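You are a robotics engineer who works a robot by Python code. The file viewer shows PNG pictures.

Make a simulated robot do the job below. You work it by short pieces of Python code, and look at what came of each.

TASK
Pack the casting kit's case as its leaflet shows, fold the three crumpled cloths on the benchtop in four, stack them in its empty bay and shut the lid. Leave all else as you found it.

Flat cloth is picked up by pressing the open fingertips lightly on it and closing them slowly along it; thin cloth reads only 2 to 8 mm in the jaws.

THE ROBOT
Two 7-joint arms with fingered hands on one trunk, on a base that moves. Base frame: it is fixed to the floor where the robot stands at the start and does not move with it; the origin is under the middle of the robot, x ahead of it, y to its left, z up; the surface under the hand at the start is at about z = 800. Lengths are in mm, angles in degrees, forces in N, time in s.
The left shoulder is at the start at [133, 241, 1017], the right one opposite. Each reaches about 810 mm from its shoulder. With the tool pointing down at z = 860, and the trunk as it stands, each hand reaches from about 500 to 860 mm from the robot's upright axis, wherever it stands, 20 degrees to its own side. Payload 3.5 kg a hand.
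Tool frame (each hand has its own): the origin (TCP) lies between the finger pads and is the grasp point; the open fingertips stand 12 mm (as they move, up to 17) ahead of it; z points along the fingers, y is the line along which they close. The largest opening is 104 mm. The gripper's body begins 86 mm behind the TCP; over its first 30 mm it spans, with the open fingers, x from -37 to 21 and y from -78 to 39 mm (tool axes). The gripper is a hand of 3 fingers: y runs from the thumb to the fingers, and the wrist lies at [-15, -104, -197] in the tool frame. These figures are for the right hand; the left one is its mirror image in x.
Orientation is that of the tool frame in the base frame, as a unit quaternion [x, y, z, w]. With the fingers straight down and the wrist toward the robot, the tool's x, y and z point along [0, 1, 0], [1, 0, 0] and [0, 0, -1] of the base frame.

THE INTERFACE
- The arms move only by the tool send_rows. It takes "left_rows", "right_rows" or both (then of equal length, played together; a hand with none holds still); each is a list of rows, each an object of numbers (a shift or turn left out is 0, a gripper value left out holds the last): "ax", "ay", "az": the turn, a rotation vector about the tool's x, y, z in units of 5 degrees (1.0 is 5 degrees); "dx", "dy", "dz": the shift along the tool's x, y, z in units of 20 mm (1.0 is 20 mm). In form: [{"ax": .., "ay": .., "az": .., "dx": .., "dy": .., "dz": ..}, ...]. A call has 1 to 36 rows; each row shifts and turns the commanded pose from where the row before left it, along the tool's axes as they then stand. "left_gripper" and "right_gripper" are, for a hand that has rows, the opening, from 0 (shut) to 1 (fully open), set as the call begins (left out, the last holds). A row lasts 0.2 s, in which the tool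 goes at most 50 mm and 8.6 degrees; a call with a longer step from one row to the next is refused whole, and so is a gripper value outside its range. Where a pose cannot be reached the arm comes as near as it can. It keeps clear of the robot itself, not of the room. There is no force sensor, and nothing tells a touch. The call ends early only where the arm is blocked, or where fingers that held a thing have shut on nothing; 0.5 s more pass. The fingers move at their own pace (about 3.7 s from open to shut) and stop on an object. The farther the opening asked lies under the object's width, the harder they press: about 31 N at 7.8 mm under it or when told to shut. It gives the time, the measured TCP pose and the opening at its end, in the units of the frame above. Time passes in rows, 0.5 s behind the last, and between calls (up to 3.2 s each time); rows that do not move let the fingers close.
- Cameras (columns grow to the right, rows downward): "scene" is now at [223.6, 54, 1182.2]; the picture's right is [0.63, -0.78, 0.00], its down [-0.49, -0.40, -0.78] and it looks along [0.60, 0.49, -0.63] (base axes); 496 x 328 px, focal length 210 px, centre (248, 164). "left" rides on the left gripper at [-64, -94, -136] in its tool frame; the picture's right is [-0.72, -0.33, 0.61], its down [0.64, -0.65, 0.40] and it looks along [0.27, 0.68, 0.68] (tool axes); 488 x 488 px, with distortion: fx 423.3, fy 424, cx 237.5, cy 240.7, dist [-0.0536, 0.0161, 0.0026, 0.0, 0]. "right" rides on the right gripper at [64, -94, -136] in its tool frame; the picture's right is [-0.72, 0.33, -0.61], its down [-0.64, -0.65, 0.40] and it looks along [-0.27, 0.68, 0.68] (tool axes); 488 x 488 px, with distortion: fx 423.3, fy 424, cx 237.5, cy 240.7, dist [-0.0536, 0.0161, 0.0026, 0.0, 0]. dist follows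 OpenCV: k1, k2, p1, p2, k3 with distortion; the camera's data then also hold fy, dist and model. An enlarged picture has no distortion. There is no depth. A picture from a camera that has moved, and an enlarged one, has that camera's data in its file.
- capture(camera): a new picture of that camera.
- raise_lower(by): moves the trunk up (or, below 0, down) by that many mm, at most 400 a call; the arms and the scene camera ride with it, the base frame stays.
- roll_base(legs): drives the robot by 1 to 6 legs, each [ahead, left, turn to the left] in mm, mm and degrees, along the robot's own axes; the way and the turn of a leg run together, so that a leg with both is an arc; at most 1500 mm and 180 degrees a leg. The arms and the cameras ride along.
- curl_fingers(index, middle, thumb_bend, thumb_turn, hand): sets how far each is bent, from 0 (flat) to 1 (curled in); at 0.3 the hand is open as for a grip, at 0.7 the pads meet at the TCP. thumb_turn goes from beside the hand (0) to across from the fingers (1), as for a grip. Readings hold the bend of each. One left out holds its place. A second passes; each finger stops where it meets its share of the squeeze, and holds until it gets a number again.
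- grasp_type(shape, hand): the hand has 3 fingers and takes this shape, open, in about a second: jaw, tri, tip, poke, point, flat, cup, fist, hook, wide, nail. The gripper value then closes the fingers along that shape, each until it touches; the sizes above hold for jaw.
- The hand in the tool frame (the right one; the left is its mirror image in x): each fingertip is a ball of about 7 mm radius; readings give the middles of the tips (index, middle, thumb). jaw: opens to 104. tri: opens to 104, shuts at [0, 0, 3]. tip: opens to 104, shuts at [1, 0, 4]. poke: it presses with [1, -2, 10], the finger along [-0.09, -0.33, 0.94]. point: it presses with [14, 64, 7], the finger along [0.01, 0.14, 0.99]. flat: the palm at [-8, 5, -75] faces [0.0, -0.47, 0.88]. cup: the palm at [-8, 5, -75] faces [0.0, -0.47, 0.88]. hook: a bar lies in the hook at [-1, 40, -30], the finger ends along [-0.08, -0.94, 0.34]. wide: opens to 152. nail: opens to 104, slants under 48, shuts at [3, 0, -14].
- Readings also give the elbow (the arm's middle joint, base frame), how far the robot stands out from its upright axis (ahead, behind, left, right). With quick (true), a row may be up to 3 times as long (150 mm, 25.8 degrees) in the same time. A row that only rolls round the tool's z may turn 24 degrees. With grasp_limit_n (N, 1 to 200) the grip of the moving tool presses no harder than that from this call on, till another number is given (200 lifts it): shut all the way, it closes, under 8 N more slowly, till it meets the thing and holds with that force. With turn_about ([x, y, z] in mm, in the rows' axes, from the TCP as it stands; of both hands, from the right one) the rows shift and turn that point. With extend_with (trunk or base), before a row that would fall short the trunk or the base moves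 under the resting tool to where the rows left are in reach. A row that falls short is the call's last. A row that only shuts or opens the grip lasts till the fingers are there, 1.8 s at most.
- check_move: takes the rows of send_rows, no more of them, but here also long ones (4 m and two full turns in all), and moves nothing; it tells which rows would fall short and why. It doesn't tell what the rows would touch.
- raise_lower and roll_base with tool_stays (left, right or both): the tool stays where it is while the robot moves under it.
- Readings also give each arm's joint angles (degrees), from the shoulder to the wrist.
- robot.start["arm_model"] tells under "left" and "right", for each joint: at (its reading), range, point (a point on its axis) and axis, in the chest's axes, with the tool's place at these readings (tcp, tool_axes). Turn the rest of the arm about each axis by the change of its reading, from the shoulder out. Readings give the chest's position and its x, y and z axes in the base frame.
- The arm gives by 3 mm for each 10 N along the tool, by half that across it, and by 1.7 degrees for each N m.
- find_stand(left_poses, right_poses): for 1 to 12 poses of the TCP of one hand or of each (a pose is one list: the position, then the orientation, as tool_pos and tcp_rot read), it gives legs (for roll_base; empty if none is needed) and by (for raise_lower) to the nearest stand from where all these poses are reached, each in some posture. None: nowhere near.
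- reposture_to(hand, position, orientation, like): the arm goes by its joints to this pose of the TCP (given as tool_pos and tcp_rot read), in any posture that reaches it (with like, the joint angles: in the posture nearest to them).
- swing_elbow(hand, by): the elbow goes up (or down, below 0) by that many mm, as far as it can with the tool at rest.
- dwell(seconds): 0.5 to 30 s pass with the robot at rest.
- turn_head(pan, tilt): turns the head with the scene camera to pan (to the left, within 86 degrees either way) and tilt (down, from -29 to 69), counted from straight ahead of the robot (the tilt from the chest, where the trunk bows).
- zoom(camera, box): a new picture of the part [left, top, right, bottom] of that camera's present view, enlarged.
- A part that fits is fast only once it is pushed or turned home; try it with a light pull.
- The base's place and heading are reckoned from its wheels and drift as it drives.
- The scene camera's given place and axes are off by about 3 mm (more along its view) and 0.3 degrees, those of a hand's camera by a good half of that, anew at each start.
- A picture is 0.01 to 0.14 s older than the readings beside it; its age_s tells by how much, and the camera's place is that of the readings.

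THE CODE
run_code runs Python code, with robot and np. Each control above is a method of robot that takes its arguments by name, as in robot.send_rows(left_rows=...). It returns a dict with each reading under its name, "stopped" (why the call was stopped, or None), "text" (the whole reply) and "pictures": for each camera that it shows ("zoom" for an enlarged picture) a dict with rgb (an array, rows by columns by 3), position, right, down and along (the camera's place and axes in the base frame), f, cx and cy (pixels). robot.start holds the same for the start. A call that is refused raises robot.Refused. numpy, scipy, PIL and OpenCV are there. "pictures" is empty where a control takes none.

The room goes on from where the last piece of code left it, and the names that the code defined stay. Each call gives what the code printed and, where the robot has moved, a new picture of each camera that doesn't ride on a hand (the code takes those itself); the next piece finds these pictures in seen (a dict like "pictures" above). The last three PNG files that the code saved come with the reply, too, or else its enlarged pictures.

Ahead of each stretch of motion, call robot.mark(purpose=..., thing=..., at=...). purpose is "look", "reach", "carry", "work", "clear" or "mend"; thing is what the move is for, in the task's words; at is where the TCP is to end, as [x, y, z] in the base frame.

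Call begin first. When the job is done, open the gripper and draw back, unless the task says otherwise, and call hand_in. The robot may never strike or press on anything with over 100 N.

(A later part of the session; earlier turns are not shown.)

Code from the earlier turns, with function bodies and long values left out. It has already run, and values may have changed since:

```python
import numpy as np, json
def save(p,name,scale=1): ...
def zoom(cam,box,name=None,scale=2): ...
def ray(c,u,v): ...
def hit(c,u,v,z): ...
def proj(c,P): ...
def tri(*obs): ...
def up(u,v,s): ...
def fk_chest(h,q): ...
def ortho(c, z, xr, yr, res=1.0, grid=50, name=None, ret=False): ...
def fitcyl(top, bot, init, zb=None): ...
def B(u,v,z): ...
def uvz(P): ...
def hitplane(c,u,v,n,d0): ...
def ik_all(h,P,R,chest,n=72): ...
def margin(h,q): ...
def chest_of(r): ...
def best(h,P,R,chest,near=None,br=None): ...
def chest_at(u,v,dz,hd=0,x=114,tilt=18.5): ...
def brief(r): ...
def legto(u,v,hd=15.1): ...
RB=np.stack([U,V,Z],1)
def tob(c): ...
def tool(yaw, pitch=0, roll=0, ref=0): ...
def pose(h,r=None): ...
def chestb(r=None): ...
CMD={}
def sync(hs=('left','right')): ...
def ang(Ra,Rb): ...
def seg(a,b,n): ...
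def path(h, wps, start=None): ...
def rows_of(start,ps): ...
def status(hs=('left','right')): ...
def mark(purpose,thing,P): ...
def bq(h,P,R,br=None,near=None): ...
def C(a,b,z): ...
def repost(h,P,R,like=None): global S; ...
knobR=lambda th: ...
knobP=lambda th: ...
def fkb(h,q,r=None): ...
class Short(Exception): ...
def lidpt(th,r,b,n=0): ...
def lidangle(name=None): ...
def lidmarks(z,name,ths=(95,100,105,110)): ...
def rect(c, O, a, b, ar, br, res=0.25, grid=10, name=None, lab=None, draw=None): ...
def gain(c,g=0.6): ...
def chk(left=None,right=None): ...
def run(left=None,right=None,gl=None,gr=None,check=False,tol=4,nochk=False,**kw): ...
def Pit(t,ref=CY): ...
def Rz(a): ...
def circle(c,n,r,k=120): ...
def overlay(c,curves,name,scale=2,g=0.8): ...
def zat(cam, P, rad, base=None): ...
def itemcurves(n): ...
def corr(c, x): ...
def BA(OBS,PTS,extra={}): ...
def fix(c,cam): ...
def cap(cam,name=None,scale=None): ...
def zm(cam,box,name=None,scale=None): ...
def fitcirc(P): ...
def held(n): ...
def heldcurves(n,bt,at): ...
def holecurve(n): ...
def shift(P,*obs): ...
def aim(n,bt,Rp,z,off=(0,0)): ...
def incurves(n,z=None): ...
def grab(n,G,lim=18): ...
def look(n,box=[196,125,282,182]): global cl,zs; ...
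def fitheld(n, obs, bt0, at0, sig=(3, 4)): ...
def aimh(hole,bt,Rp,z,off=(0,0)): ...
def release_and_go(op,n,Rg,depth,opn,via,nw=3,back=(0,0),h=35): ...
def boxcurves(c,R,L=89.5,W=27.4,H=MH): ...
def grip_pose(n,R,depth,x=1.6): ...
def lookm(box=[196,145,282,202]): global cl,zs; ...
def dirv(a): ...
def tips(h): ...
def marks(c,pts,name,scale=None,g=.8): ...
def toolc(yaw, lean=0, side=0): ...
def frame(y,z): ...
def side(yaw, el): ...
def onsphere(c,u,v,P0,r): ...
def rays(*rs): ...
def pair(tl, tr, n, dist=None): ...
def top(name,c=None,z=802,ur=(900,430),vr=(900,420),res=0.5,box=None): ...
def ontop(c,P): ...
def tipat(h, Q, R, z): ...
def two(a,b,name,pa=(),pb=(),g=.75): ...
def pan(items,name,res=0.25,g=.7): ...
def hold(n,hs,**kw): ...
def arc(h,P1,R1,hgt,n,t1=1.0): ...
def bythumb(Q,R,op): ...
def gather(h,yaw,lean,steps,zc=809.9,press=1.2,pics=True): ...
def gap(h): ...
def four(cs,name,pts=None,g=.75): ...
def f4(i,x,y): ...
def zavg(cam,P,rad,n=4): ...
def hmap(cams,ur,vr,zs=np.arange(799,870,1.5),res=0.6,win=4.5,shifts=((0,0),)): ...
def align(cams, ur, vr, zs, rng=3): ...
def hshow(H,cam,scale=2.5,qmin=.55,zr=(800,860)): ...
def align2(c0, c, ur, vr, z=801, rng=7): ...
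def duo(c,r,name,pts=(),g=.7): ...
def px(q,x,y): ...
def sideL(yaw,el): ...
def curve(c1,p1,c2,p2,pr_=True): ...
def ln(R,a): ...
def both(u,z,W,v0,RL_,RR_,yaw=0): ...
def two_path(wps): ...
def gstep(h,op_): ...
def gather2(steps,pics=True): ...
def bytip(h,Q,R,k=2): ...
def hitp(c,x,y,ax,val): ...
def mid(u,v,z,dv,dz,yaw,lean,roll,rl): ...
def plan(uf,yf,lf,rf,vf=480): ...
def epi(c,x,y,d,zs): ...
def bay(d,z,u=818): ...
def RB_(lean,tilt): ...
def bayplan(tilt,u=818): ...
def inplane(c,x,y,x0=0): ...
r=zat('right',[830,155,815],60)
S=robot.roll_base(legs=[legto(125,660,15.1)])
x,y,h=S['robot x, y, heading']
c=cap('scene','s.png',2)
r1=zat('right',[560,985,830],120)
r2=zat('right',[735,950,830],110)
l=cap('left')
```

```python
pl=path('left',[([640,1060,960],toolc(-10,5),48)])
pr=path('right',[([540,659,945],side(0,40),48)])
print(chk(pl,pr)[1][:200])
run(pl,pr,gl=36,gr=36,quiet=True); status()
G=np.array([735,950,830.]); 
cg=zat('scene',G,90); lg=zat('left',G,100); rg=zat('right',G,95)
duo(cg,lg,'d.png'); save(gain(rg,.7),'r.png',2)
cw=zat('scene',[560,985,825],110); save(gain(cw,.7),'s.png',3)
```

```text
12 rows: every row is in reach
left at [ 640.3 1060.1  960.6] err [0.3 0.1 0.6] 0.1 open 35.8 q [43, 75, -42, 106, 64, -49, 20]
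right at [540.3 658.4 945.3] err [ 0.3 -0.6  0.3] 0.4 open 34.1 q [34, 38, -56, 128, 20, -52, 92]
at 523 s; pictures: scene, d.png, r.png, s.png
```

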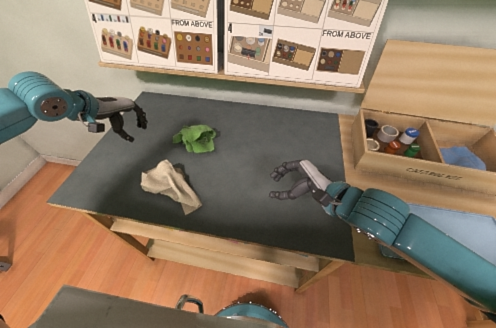

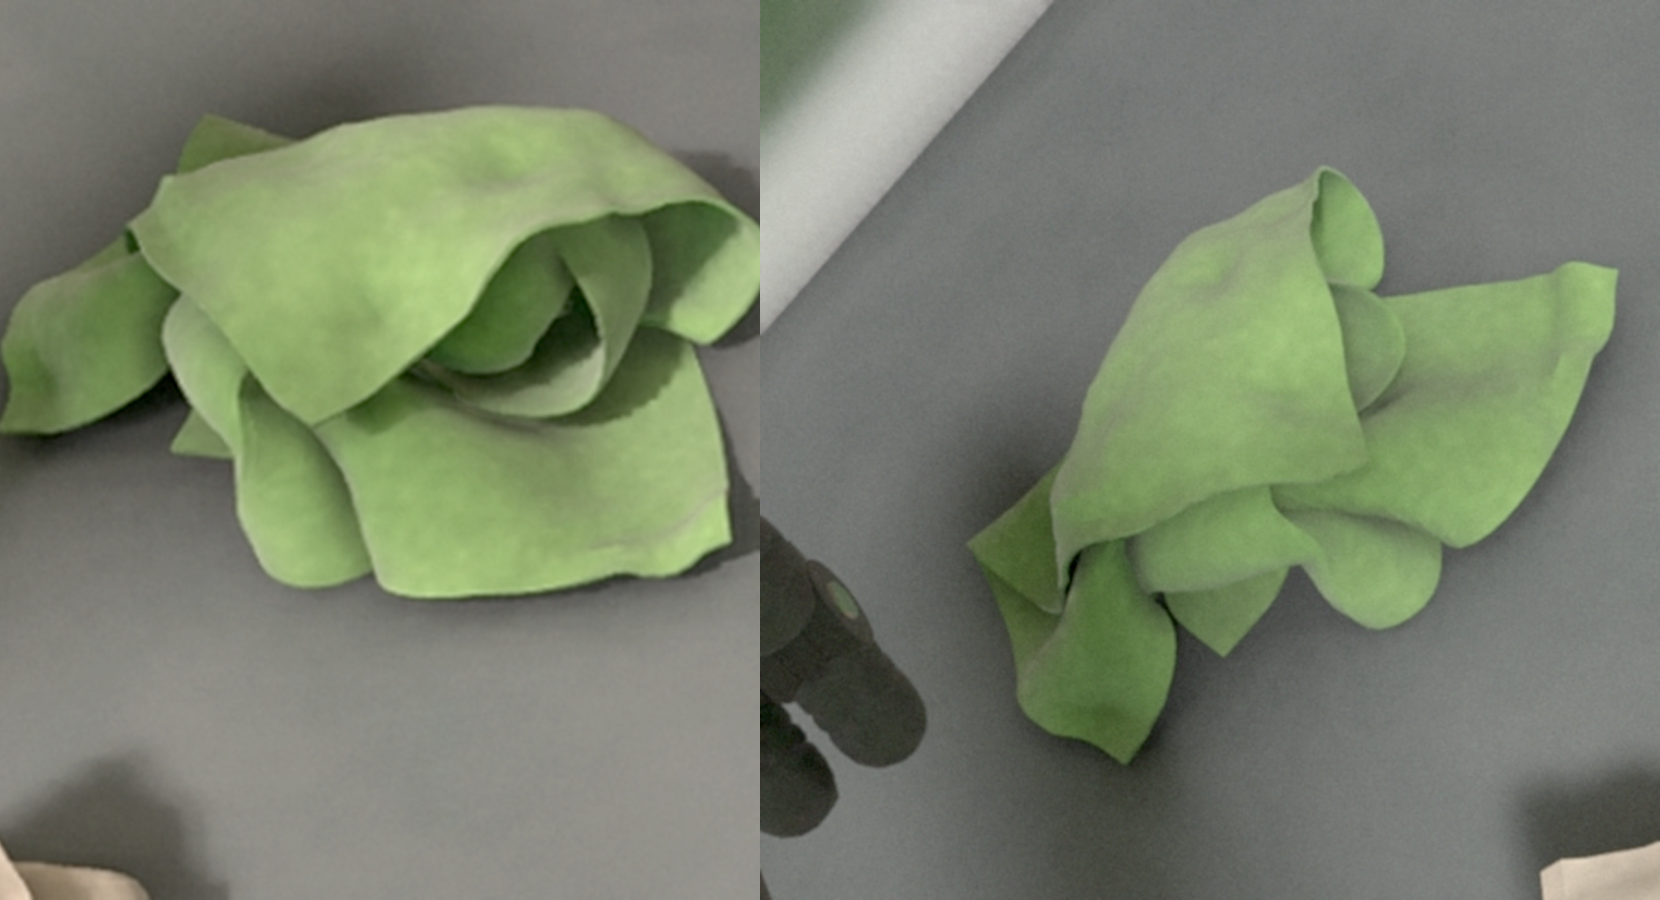

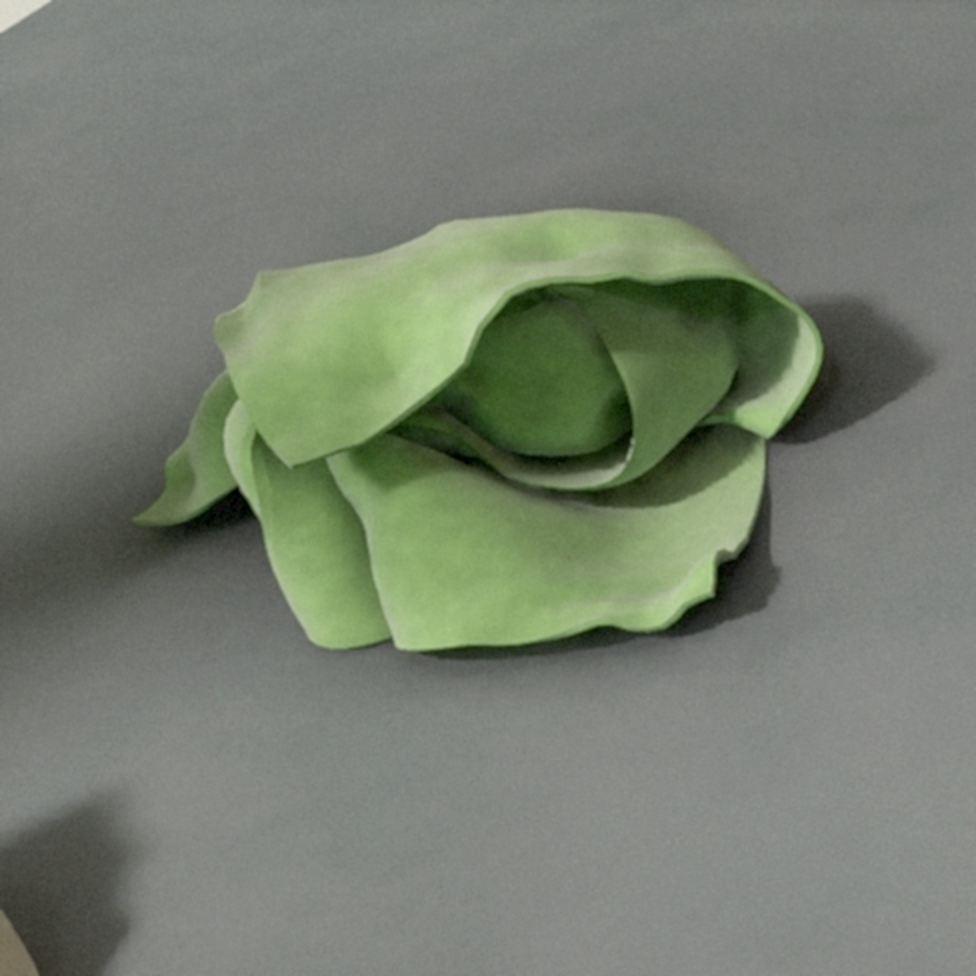

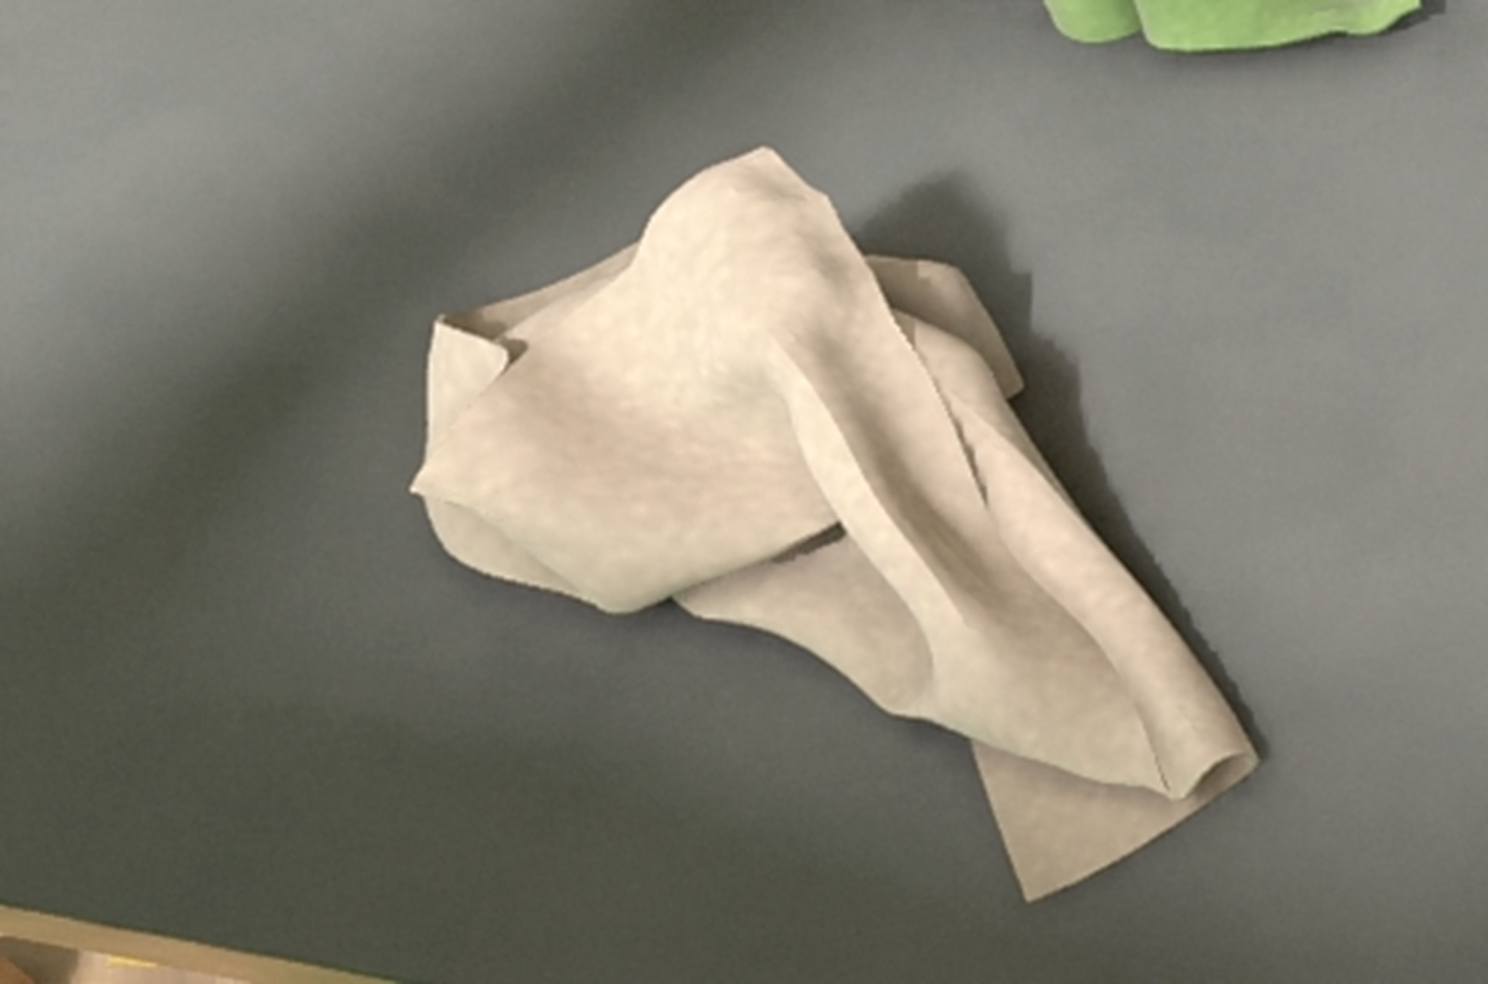

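```python
print('corner',tri(px(cg,315,425),px(lg,1365,462),(rg,*up(293,467,2))))
print('left end',tri(px(cg,131,229),px(lg,1075,553),(rg,*up(217,322,2))))
print('lower tip',tri(px(cg,172,452),px(lg,1224,657)))
print('left tip',tri(px(cg,0,432),px(lg,1126,765),(rg,*up(133,520,2))))
print('far tip',tri(px(cg,208,114),px(lg,968,545)))
print('right tip',tri(px(cg,730,541),px(lg,1617,270),(rg,*up(714,597,2))))
```

```text
corner (array([723.36, 956.81, 844.5 ]), [1.2, 0.6, 0.8])
left end (array([ 767.68, 1011.95,  846.15]), [0.7, 0.6, 0.7])
lower tip (array([ 745.31, 1006.03,  805.4 ]), [0.2, 0.2])
left tip (array([ 745.35, 1043.05,  804.9 ]), [1.0, 0.6, 1.0])
far tip (array([ 836.96, 1030.1 ,  813.91]), [0.1, 0.1])
right tip (array([736.69, 881.28, 810.06]), [1.4, 0.7, 1.0])
at 523 s; pictures: none, as the robot has not moved
```

```python
cg=zat('scene',[740,950,845],50); lg=zat('left',[740,950,845],55); rg=zat('right',[740,950,845],50)
duo(cg,lg,'d1.png',pts=[[723.4,956.8,844.5]]); rg2=dict(rg); lg2=dict(lg); duo(rg2,lg2,'d2.png',pts=[[723.4,956.8,844.5]])
```

```text
at 523 s; pictures: d1.png, d2.png
```

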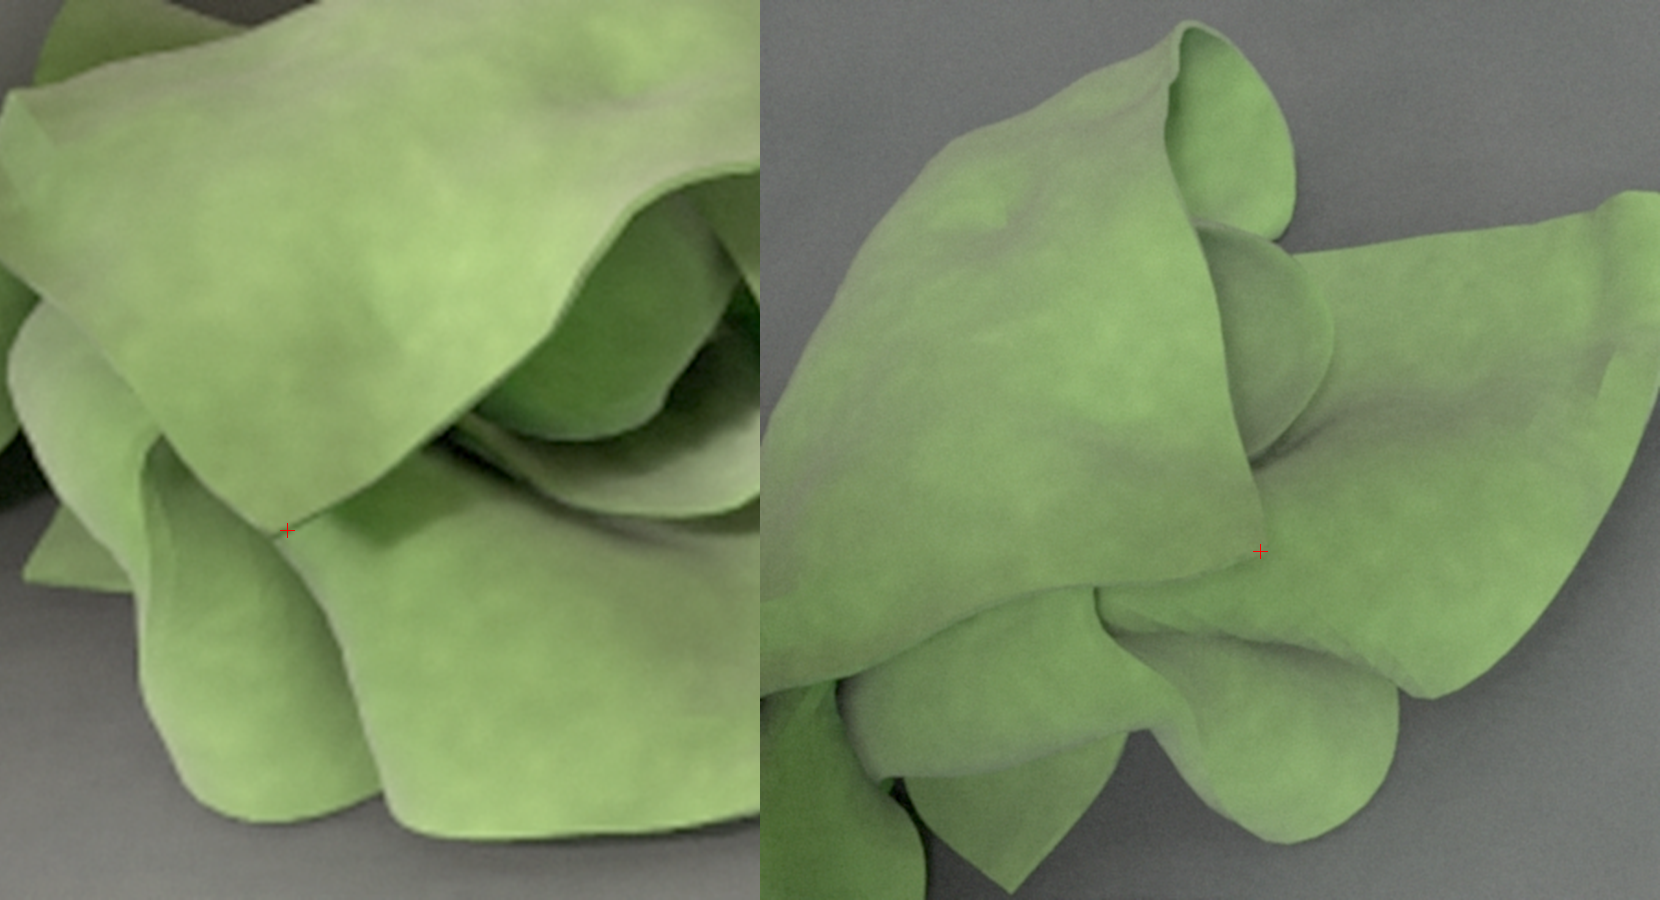

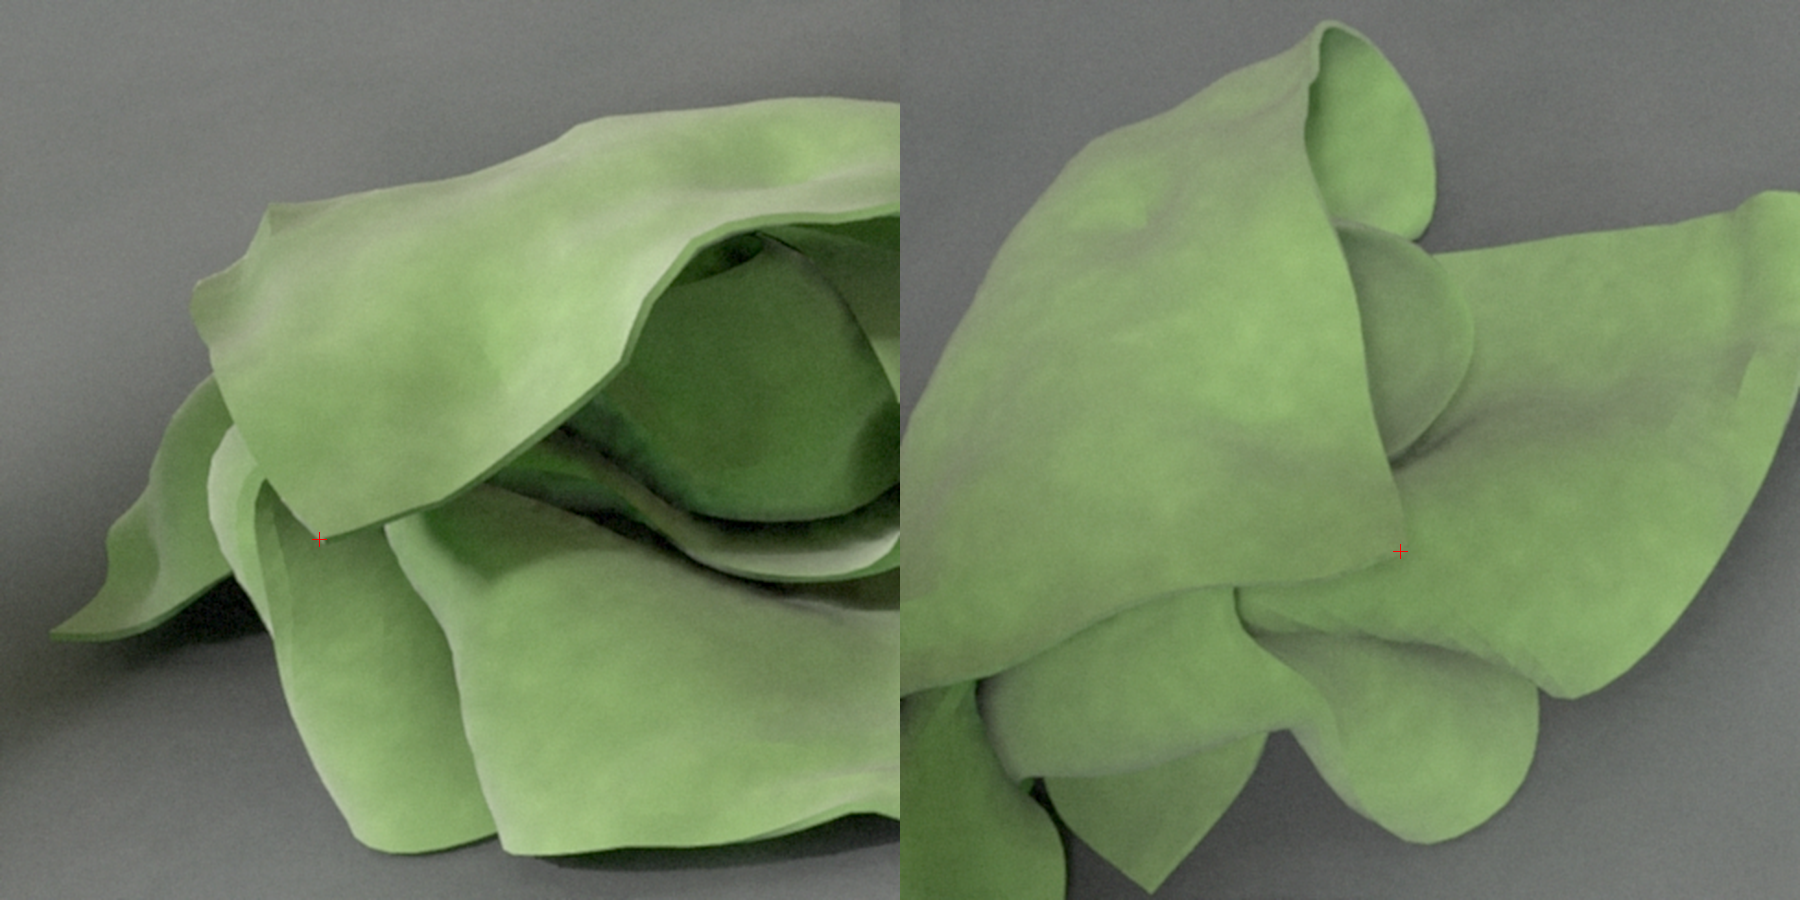

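```python
print('edge R'); E1=curve(rg2,[(325,538),(440,498),(530,440),(620,358),(690,245)],lg2,[(1407,548),(1400,495),(1375,425),(1360,330),(1335,228),(1305,130)])
print('edge L'); E2=curve(rg2,[(290,510),(262,475),(235,420),(212,365)],lg2,[(1405,550),(1330,575),(1240,586),(1150,598),(1060,635),(980,676),(900,695)])
print('ridge'); E3=curve(rg2,[(388,530),(420,585),(452,640),(470,750),(505,848)],lg2,[(1240,600),(1330,625),(1440,640),(1500,660),(1570,697)])
print('ridge2'); E4=curve(rg2,[(262,482),(255,540),(272,640),(300,740)],lg2,[(1238,590),(1243,625),(1290,665),(1330,710),(1300,740),(1350,805)])
```

```text
edge R
(325, 538) [723.2 955.7 844.7] 0.0 [1406.  544.]
(440, 498) [734.1 948.6 843.1] 0.0 [1392.  471.]
(530, 440) [743.7 942.  844.9] 0.0 [1370.  394.]
(620, 358) [753.2 933.3 850.4] 0.1 [1351.  292.]
(690, 245) [762.1 924.8 860.5] 0.0 [1318.  171.]
edge L
(290, 510) [726.1 962.4 846. ] 0.0 [1347.  569.]
(262, 475) [728.9 967.3 848.5] 0.0 [1294.  579.]
(235, 420) [734.6 974.3 851.6] 0.0 [1213.  590.]
(212, 365) [742.8 983.8 853. ] 0.0 [1114.  613.]
ridge
(388, 530) [741.3 968.2 831.6] 0.0 [1282.  612.]
(420, 585) [739.2 965.1 825.4] 0.0 [1329.  625.]
(452, 640) [736.2 961.  819.8] 0.0 [1384.  632.]
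(470, 750) [725.8 954.4 812. ] 0.0 [1500.  660.]
(505, 848) [721.4 951.4 801.2] 0.3 [1570.  697.]
ridge2
(262, 482) [733.8 974.5 843.4] 0.0 [1245.  627.]
(255, 540) [729.  974.4 838.5] 0.0 [1287.  663.]
(272, 640) [728.4 979.8 823.9] 0.0 [1309.  752.]
(300, 740) [726.4 980.8 811.2] 0.9 [1350.  805.]
at 523 s; pictures: none, as the robot has not moved
```

```python
Rg=toolc(6,39)
def thumbat(Q,R,op): return np.asarray(Q,float)-R@np.array([0,-(op/2+8.5),2.4])
mark('reach','green cloth',thumbat([741,956.5,834.5],Rg,30))
pl=path('left',[(thumbat([680,960,895],Rg,30),Rg,40),(thumbat([706,953,838],Rg,30),Rg,22),(thumbat([718,954,834.5],Rg,30),Rg,13),(thumbat([741,956.5,834.5],Rg,30),Rg,8)])
print(chk(pl,None)[1][:200])
run(pl,None,gl=30,quiet=True); print(tips('left').round(1))
Pq=[745,957,845]
rg=zat('right',Pq,55); lg=zat('left',Pq,55); duo(rg,lg,'d.png')
```

```text
12 rows: every row is in reach
[[777.  954.1 862.2]
 [775.6 971.6 861.9]
 [741.3 956.8 834.3]]
at 526 s; pictures: scene, d.png
```

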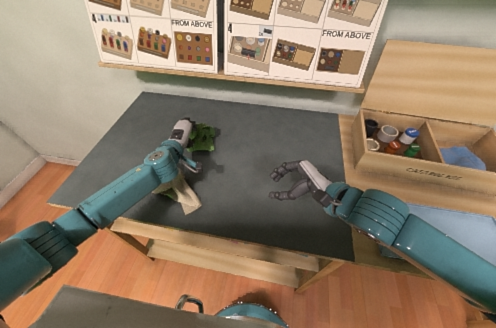

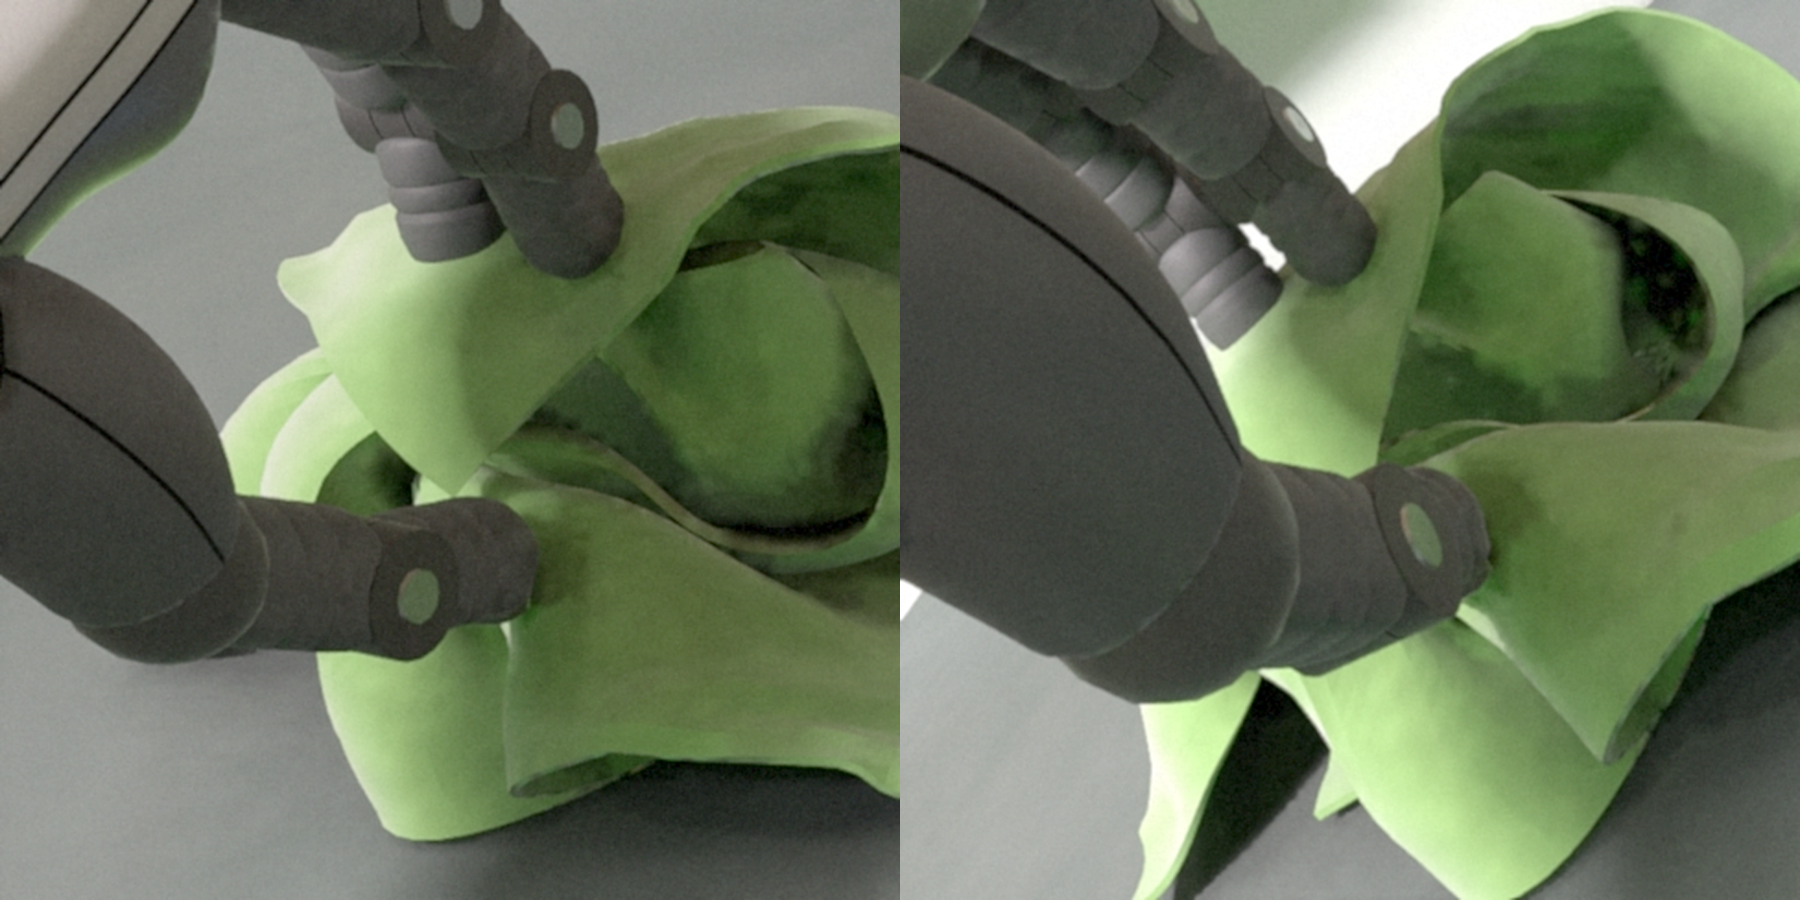

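```python
print([hit(*px(rg,455,492),z).round(0) for z in (840,845,850)])
P0=CMD['left'][0]; print(P0.round(1))
pl=path('left',[(P0+[-4,0,1],Rg,40,5)]); pl+=[pl[-1]]*2
run(pl,None,gl=0,quiet=True,grasp_limit_n=20); print(tips('left').round(1),gap('left'))
rg=zat('right',Pq,55); lg=zat('left',Pq,55); duo(rg,lg,'d.png')
```

```text
[array([743., 959., 840.]), array([737., 951., 845.]), array([731., 943., 850.])]
[757.7 958.3 851.2]
[[760.6 951.8 851.2]
 [754.5 969.9 850.6]
 [750.3 957.2 843.6]] [13.9 15.1]
at 529 s; pictures: scene, d.png
```

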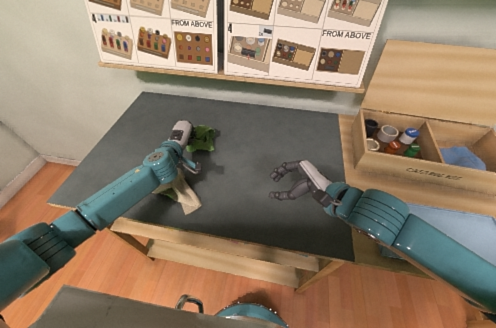

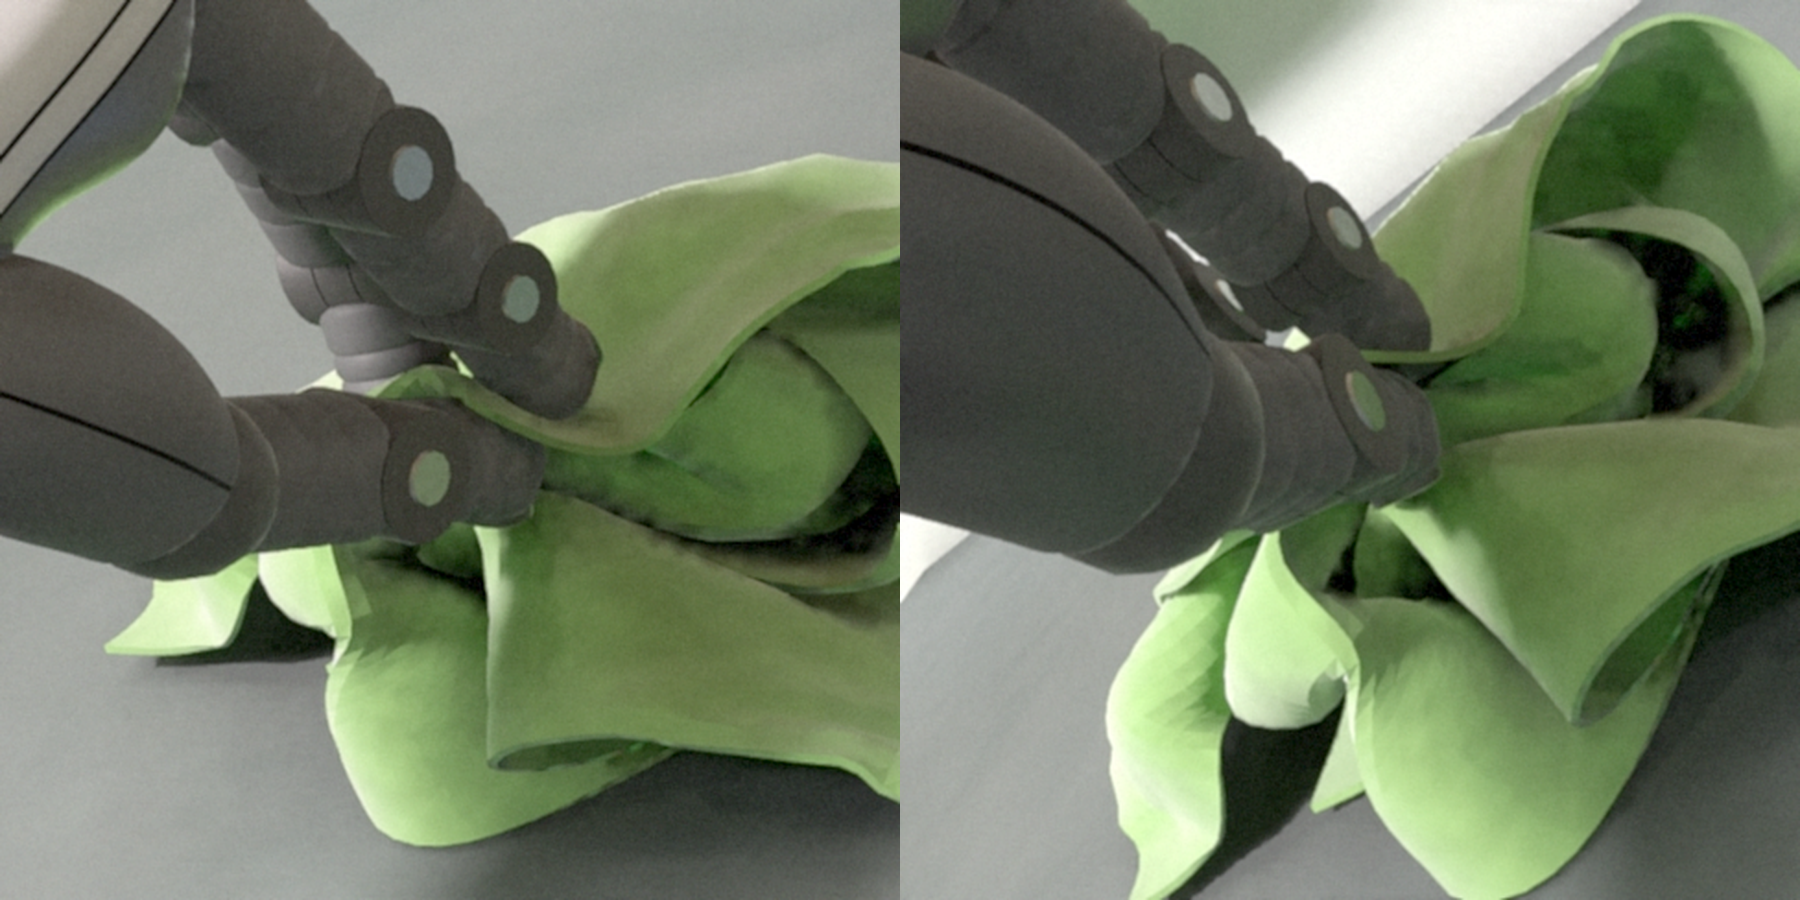

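```python
H=np.array([595,782,1165.]); RH=sideL(-10,50)
pl=path('left',[([752,950,920],toolc(4,30),25),([735,900,1080],ln(sideL(-2,70),12),42),([680,830,1165],ln(sideL(-6,58),4),35),(H,RH,28)])
print(chk(pl,None)[1][:200])
mark('carry','green cloth',H)
run(pl,None,quiet=True); print(gap('left'))
c=cap('scene','s.png',2); r=cap('right','r.png',2)
```

```text
16 rows: every row is in reach
[13.5 14.5]
at 534 s; pictures: scene, s.png, r.png
```

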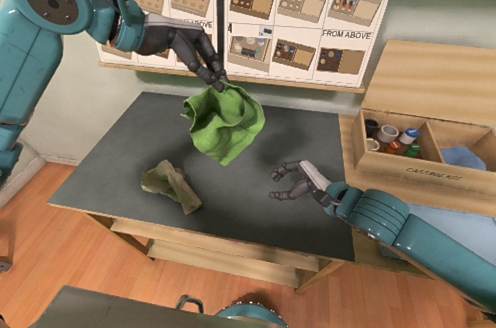

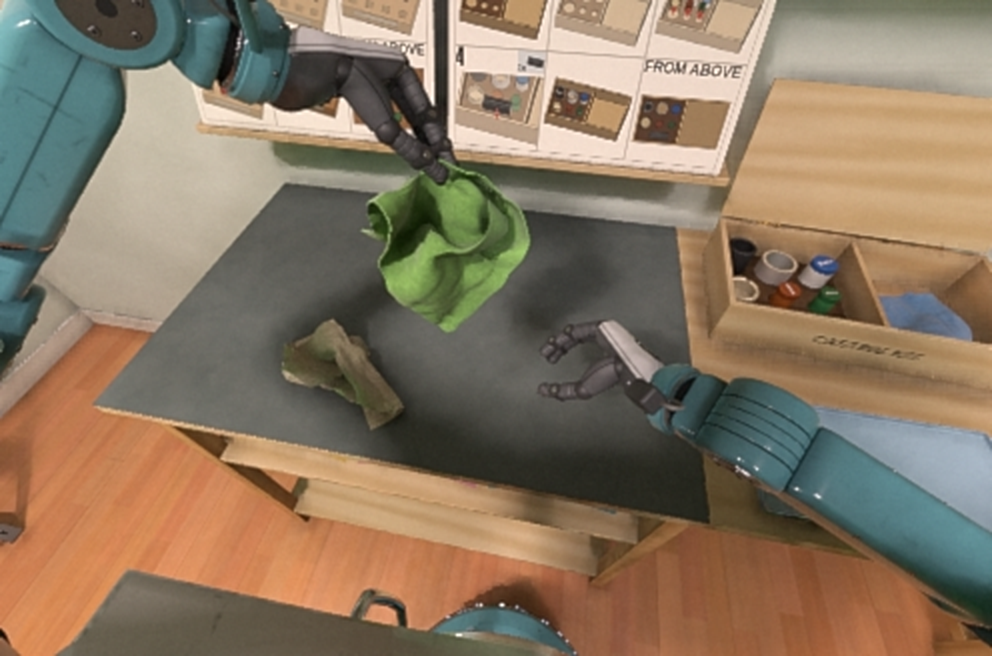

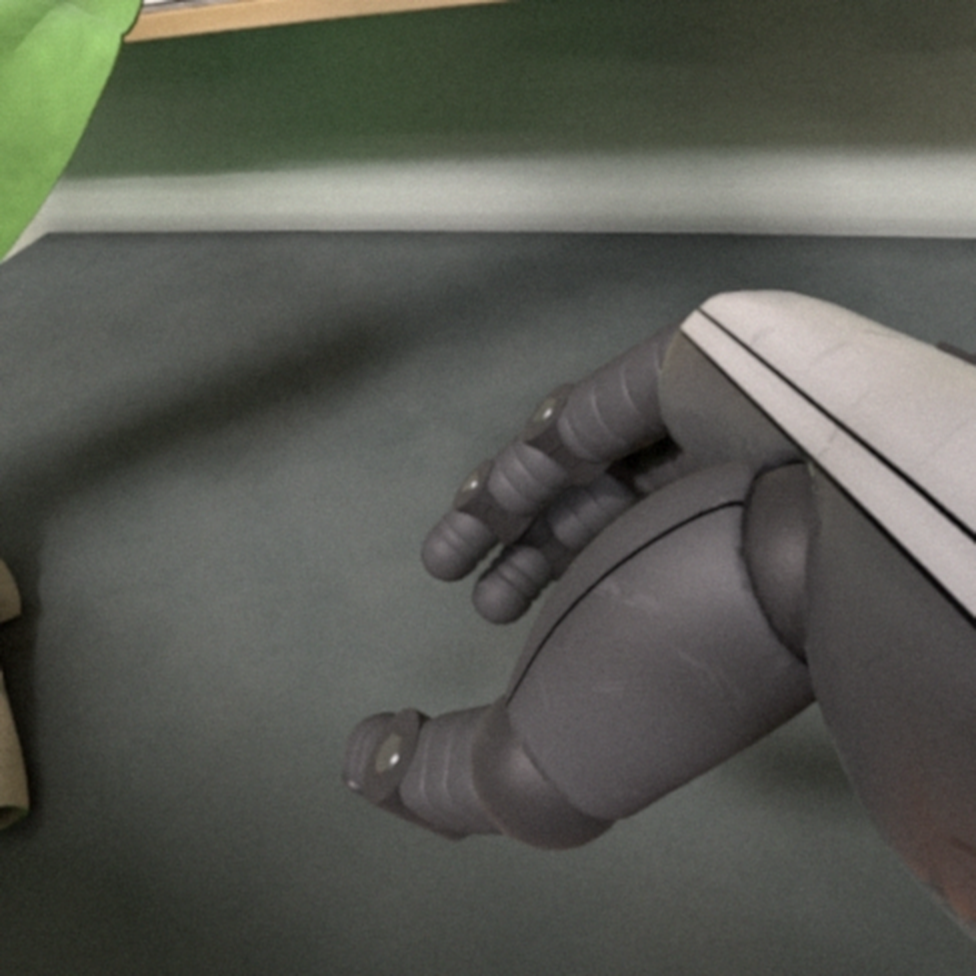

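```python
c=zm('scene',[160,65,285,175]); l=cap('left'); duo(c,l,'d.png')
print(l['position'].round(0),c['position'].round(0))
```

```text
[ 509.  836. 1309.] [ 261.  674. 1372.]
at 535 s; pictures: d.png
```

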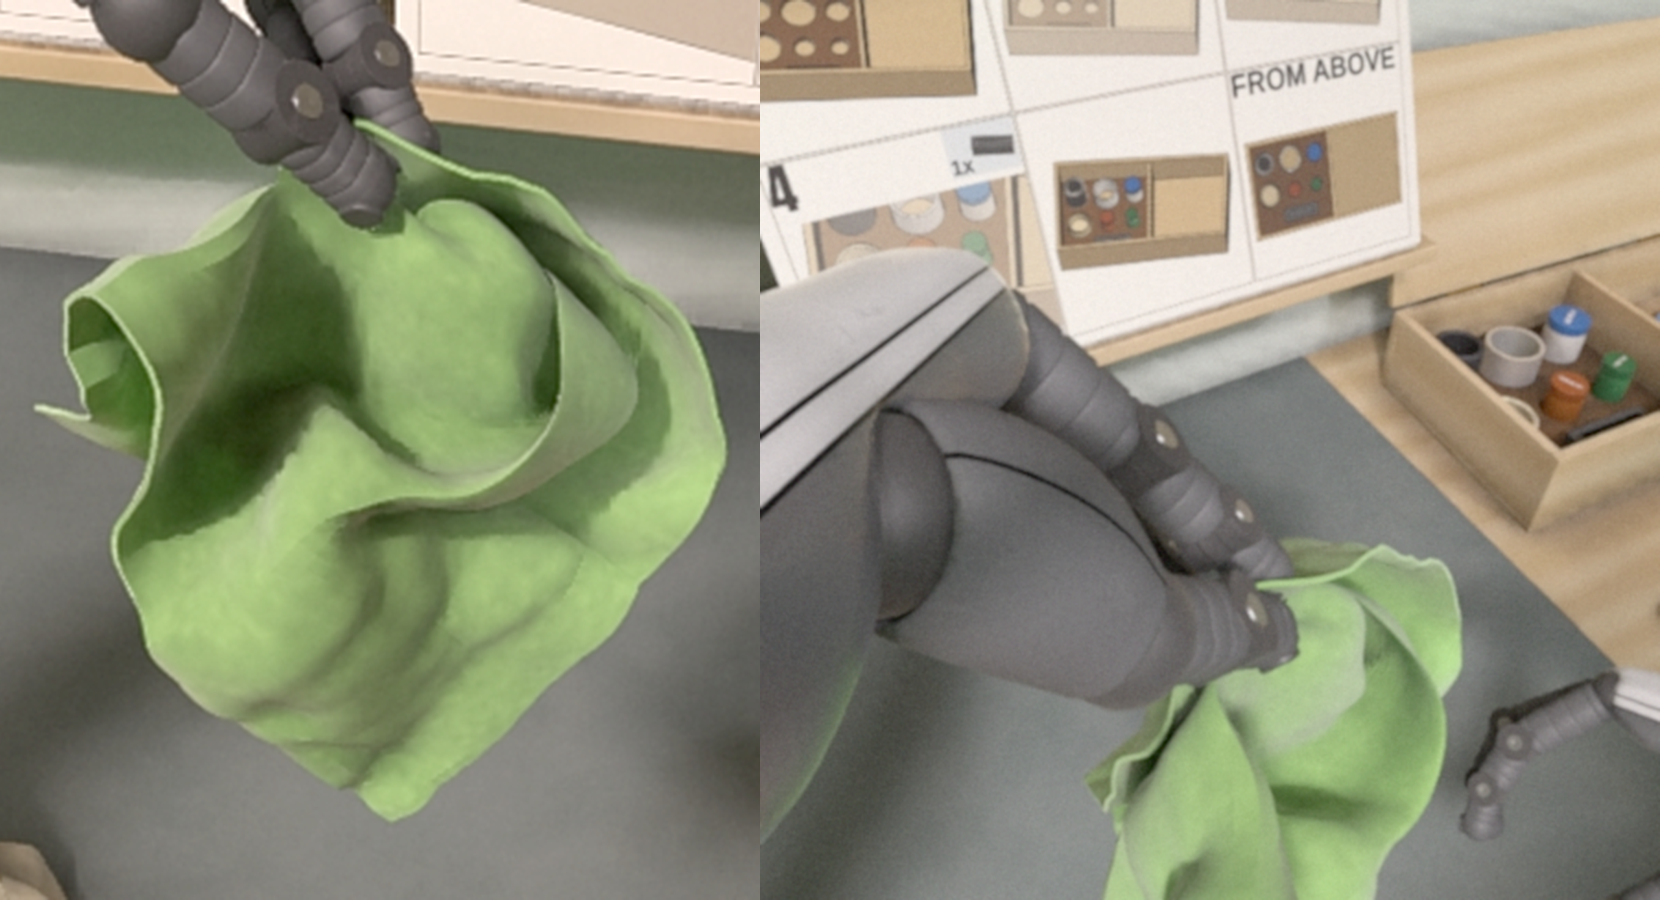

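```python
c2=zat('scene',H+[0,-8,-12],30); l2=zat('left',H+[0,-8,-15],35); duo(c2,l2,'d2.png')
```

```text
at 535 s; pictures: d2.png
```

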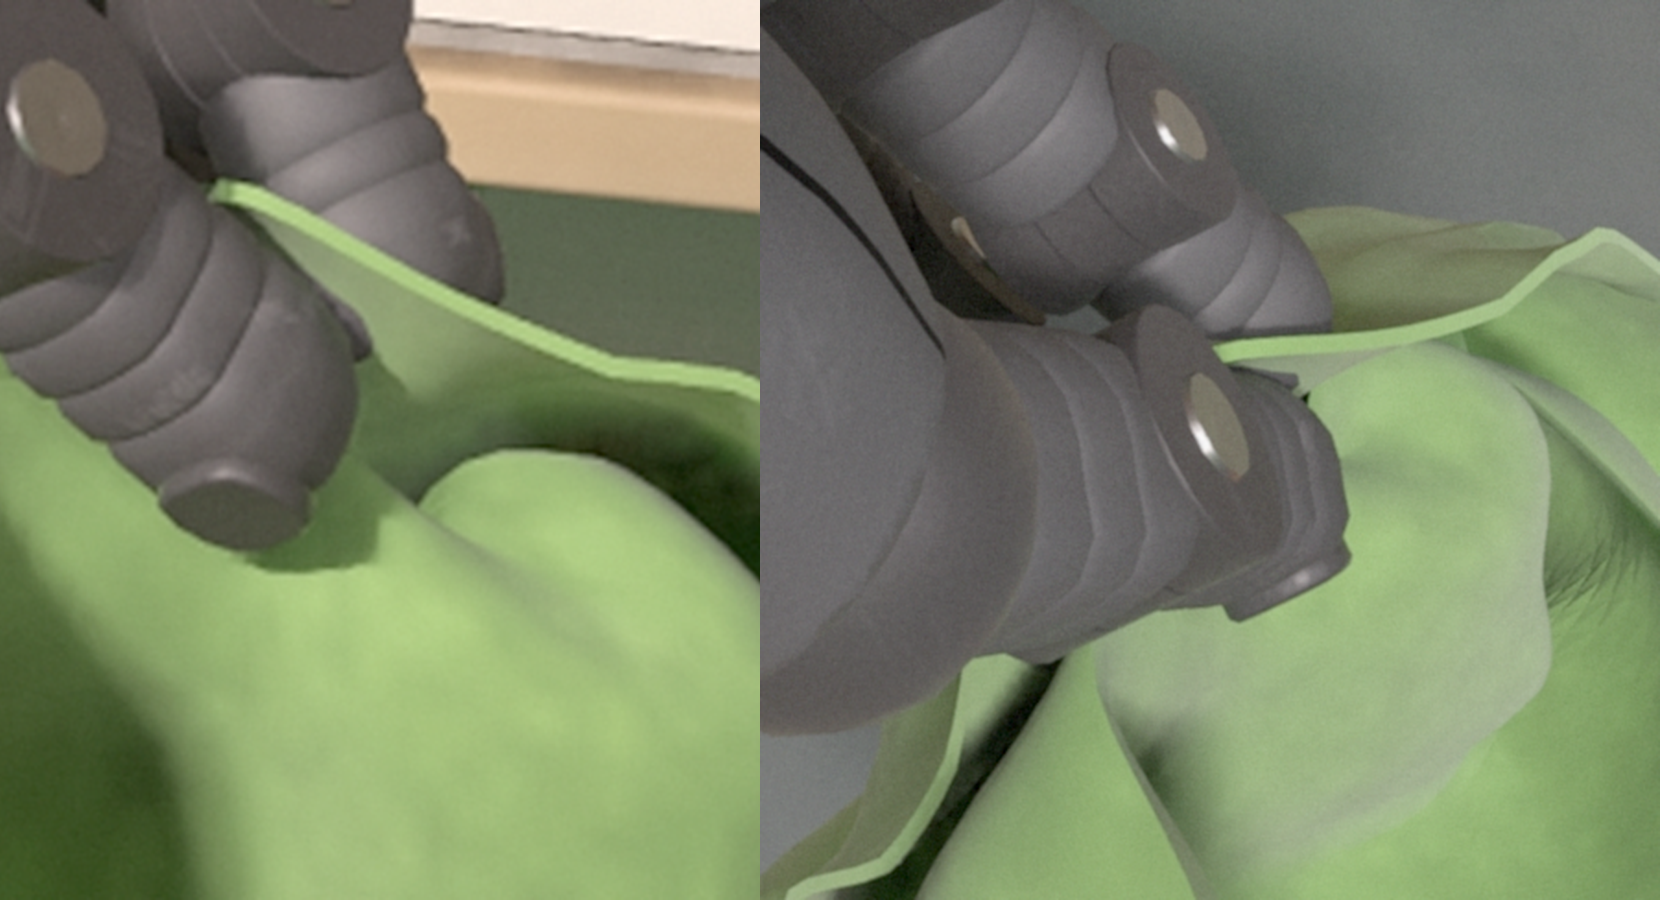

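```python
def hitu(c,x,y,ax,val):
    o,d=ray(*px(c,x,y)); return o+d*(val-o[ax])/d[ax]
for xy in [(390,820),(725,450),(37,407),(555,285),(150,650)]:
    print(xy,[hitu(c,*xy,0,u).round(0).tolist() for u in (540,570,600,630,660)])
print(tri(px(c,37,407),px(l,1088,775)), tri(px(c,725,450),px(l,1460,650)), tri(px(c,545,192),px(l,1382,547)))
```

```text
(390, 820) [[540.0, 781.0, 992.0], [570.0, 792.0, 951.0], [600.0, 803.0, 910.0], [630.0, 815.0, 869.0], [660.0, 826.0, 828.0]]
(725, 450) [[540.0, 695.0, 1136.0], [570.0, 697.0, 1111.0], [600.0, 699.0, 1085.0], [630.0, 702.0, 1060.0], [660.0, 704.0, 1035.0]]
(37, 407) [[540.0, 848.0, 1127.0], [570.0, 866.0, 1100.0], [600.0, 885.0, 1074.0], [630.0, 904.0, 1048.0], [660.0, 922.0, 1021.0]]
(555, 285) [[540.0, 730.0, 1172.0], [570.0, 736.0, 1151.0], [600.0, 742.0, 1129.0], [630.0, 748.0, 1108.0], [660.0, 754.0, 1086.0]]
(150, 650) [[540.0, 838.0, 1050.0], [570.0, 856.0, 1016.0], [600.0, 873.0, 981.0], [630.0, 891.0, 946.0], [660.0, 908.0, 912.0]]
(array([ 567.96,  838.65, 1126.34]), [25.0, 25.0]) (array([ 585.02,  700.47, 1094.82]), [3.2, 3.2]) (array([ 590.24,  741.54, 1160.12]), [0.6, 0.6])
at 535 s; pictures: none, as the robot has not moved
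```

```python
def vcam(h,P,R):
    s=1 if h=='right' else -1
    o=np.asarray(P,float)+R@np.array([64*s,-94,-136.])
    return dict(position=o,right=R@np.array([-.72,.33*s,-.61*s]),down=R@np.array([-.64*s,-.65,.40]),along=R@np.array([-.27*s,.68,.68]),f=423.3,cx=237.5,cy=240.7)
def vproj(c,X):
    d=np.asarray(X,float)-c['position']; a=d@c['along']; return [int(c['cx']+c['f']*(d@c['right'])/a),int(c['cy']+c['f']*(d@c['down'])/a)]
pts=[H,[580,796,935],[585,700,1095],[600,880,1070],[590,790,1040],[595,790,830]]
for P,R in [([530,670,1000],side(20,25)),([520,690,990],side(25,20)),([500,700,990],side(20,20)),([510,690,980],side(30,10))]:
    v=vcam('right',P,R); print(v['position'].round(0),[vproj(v,X) for X in pts],chk(None,path('right',[(P,R,45)]))[1][:100])
```

```text
[ 475.  547. 1115.] [[0, -76], [188, 285], [160, 50], [54, 118], [127, 159], [256, 356]] 4 rows: every row is in reach
[ 480.  554. 1097.] [[25, -108], [230, 270], [185, 3], [94, 102], [163, 137], [304, 346]] 4 rows: every row is in reach
[ 448.  568. 1097.] [[49, -119], [243, 260], [224, -21], [99, 99], [179, 126], [314, 337]] 4 rows: every row is in reach
[ 490.  537. 1067.] [[23, -91], [261, 251], [154, -24], [122, 103], [178, 123], [352, 328]] 6 rows: every row is in reach
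at 535 s; pictures: scene
```

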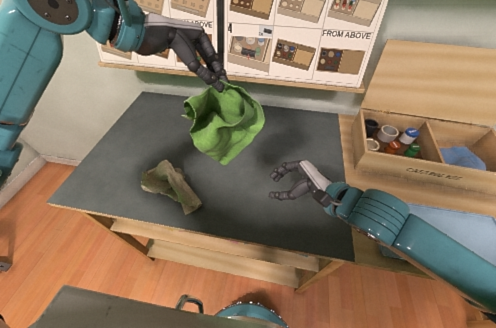

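```python
mark('reach','green cloth',[580,780,950])
run(None,path('right',[([530,668,1010],side(20,24),30)]),quiet=True)
c=zm('scene',[160,65,285,175]); r=zm('right',[0,0,340,340]); duo(c,r,'d.png')
```

```text
at 536 s; pictures: scene, d.png
```

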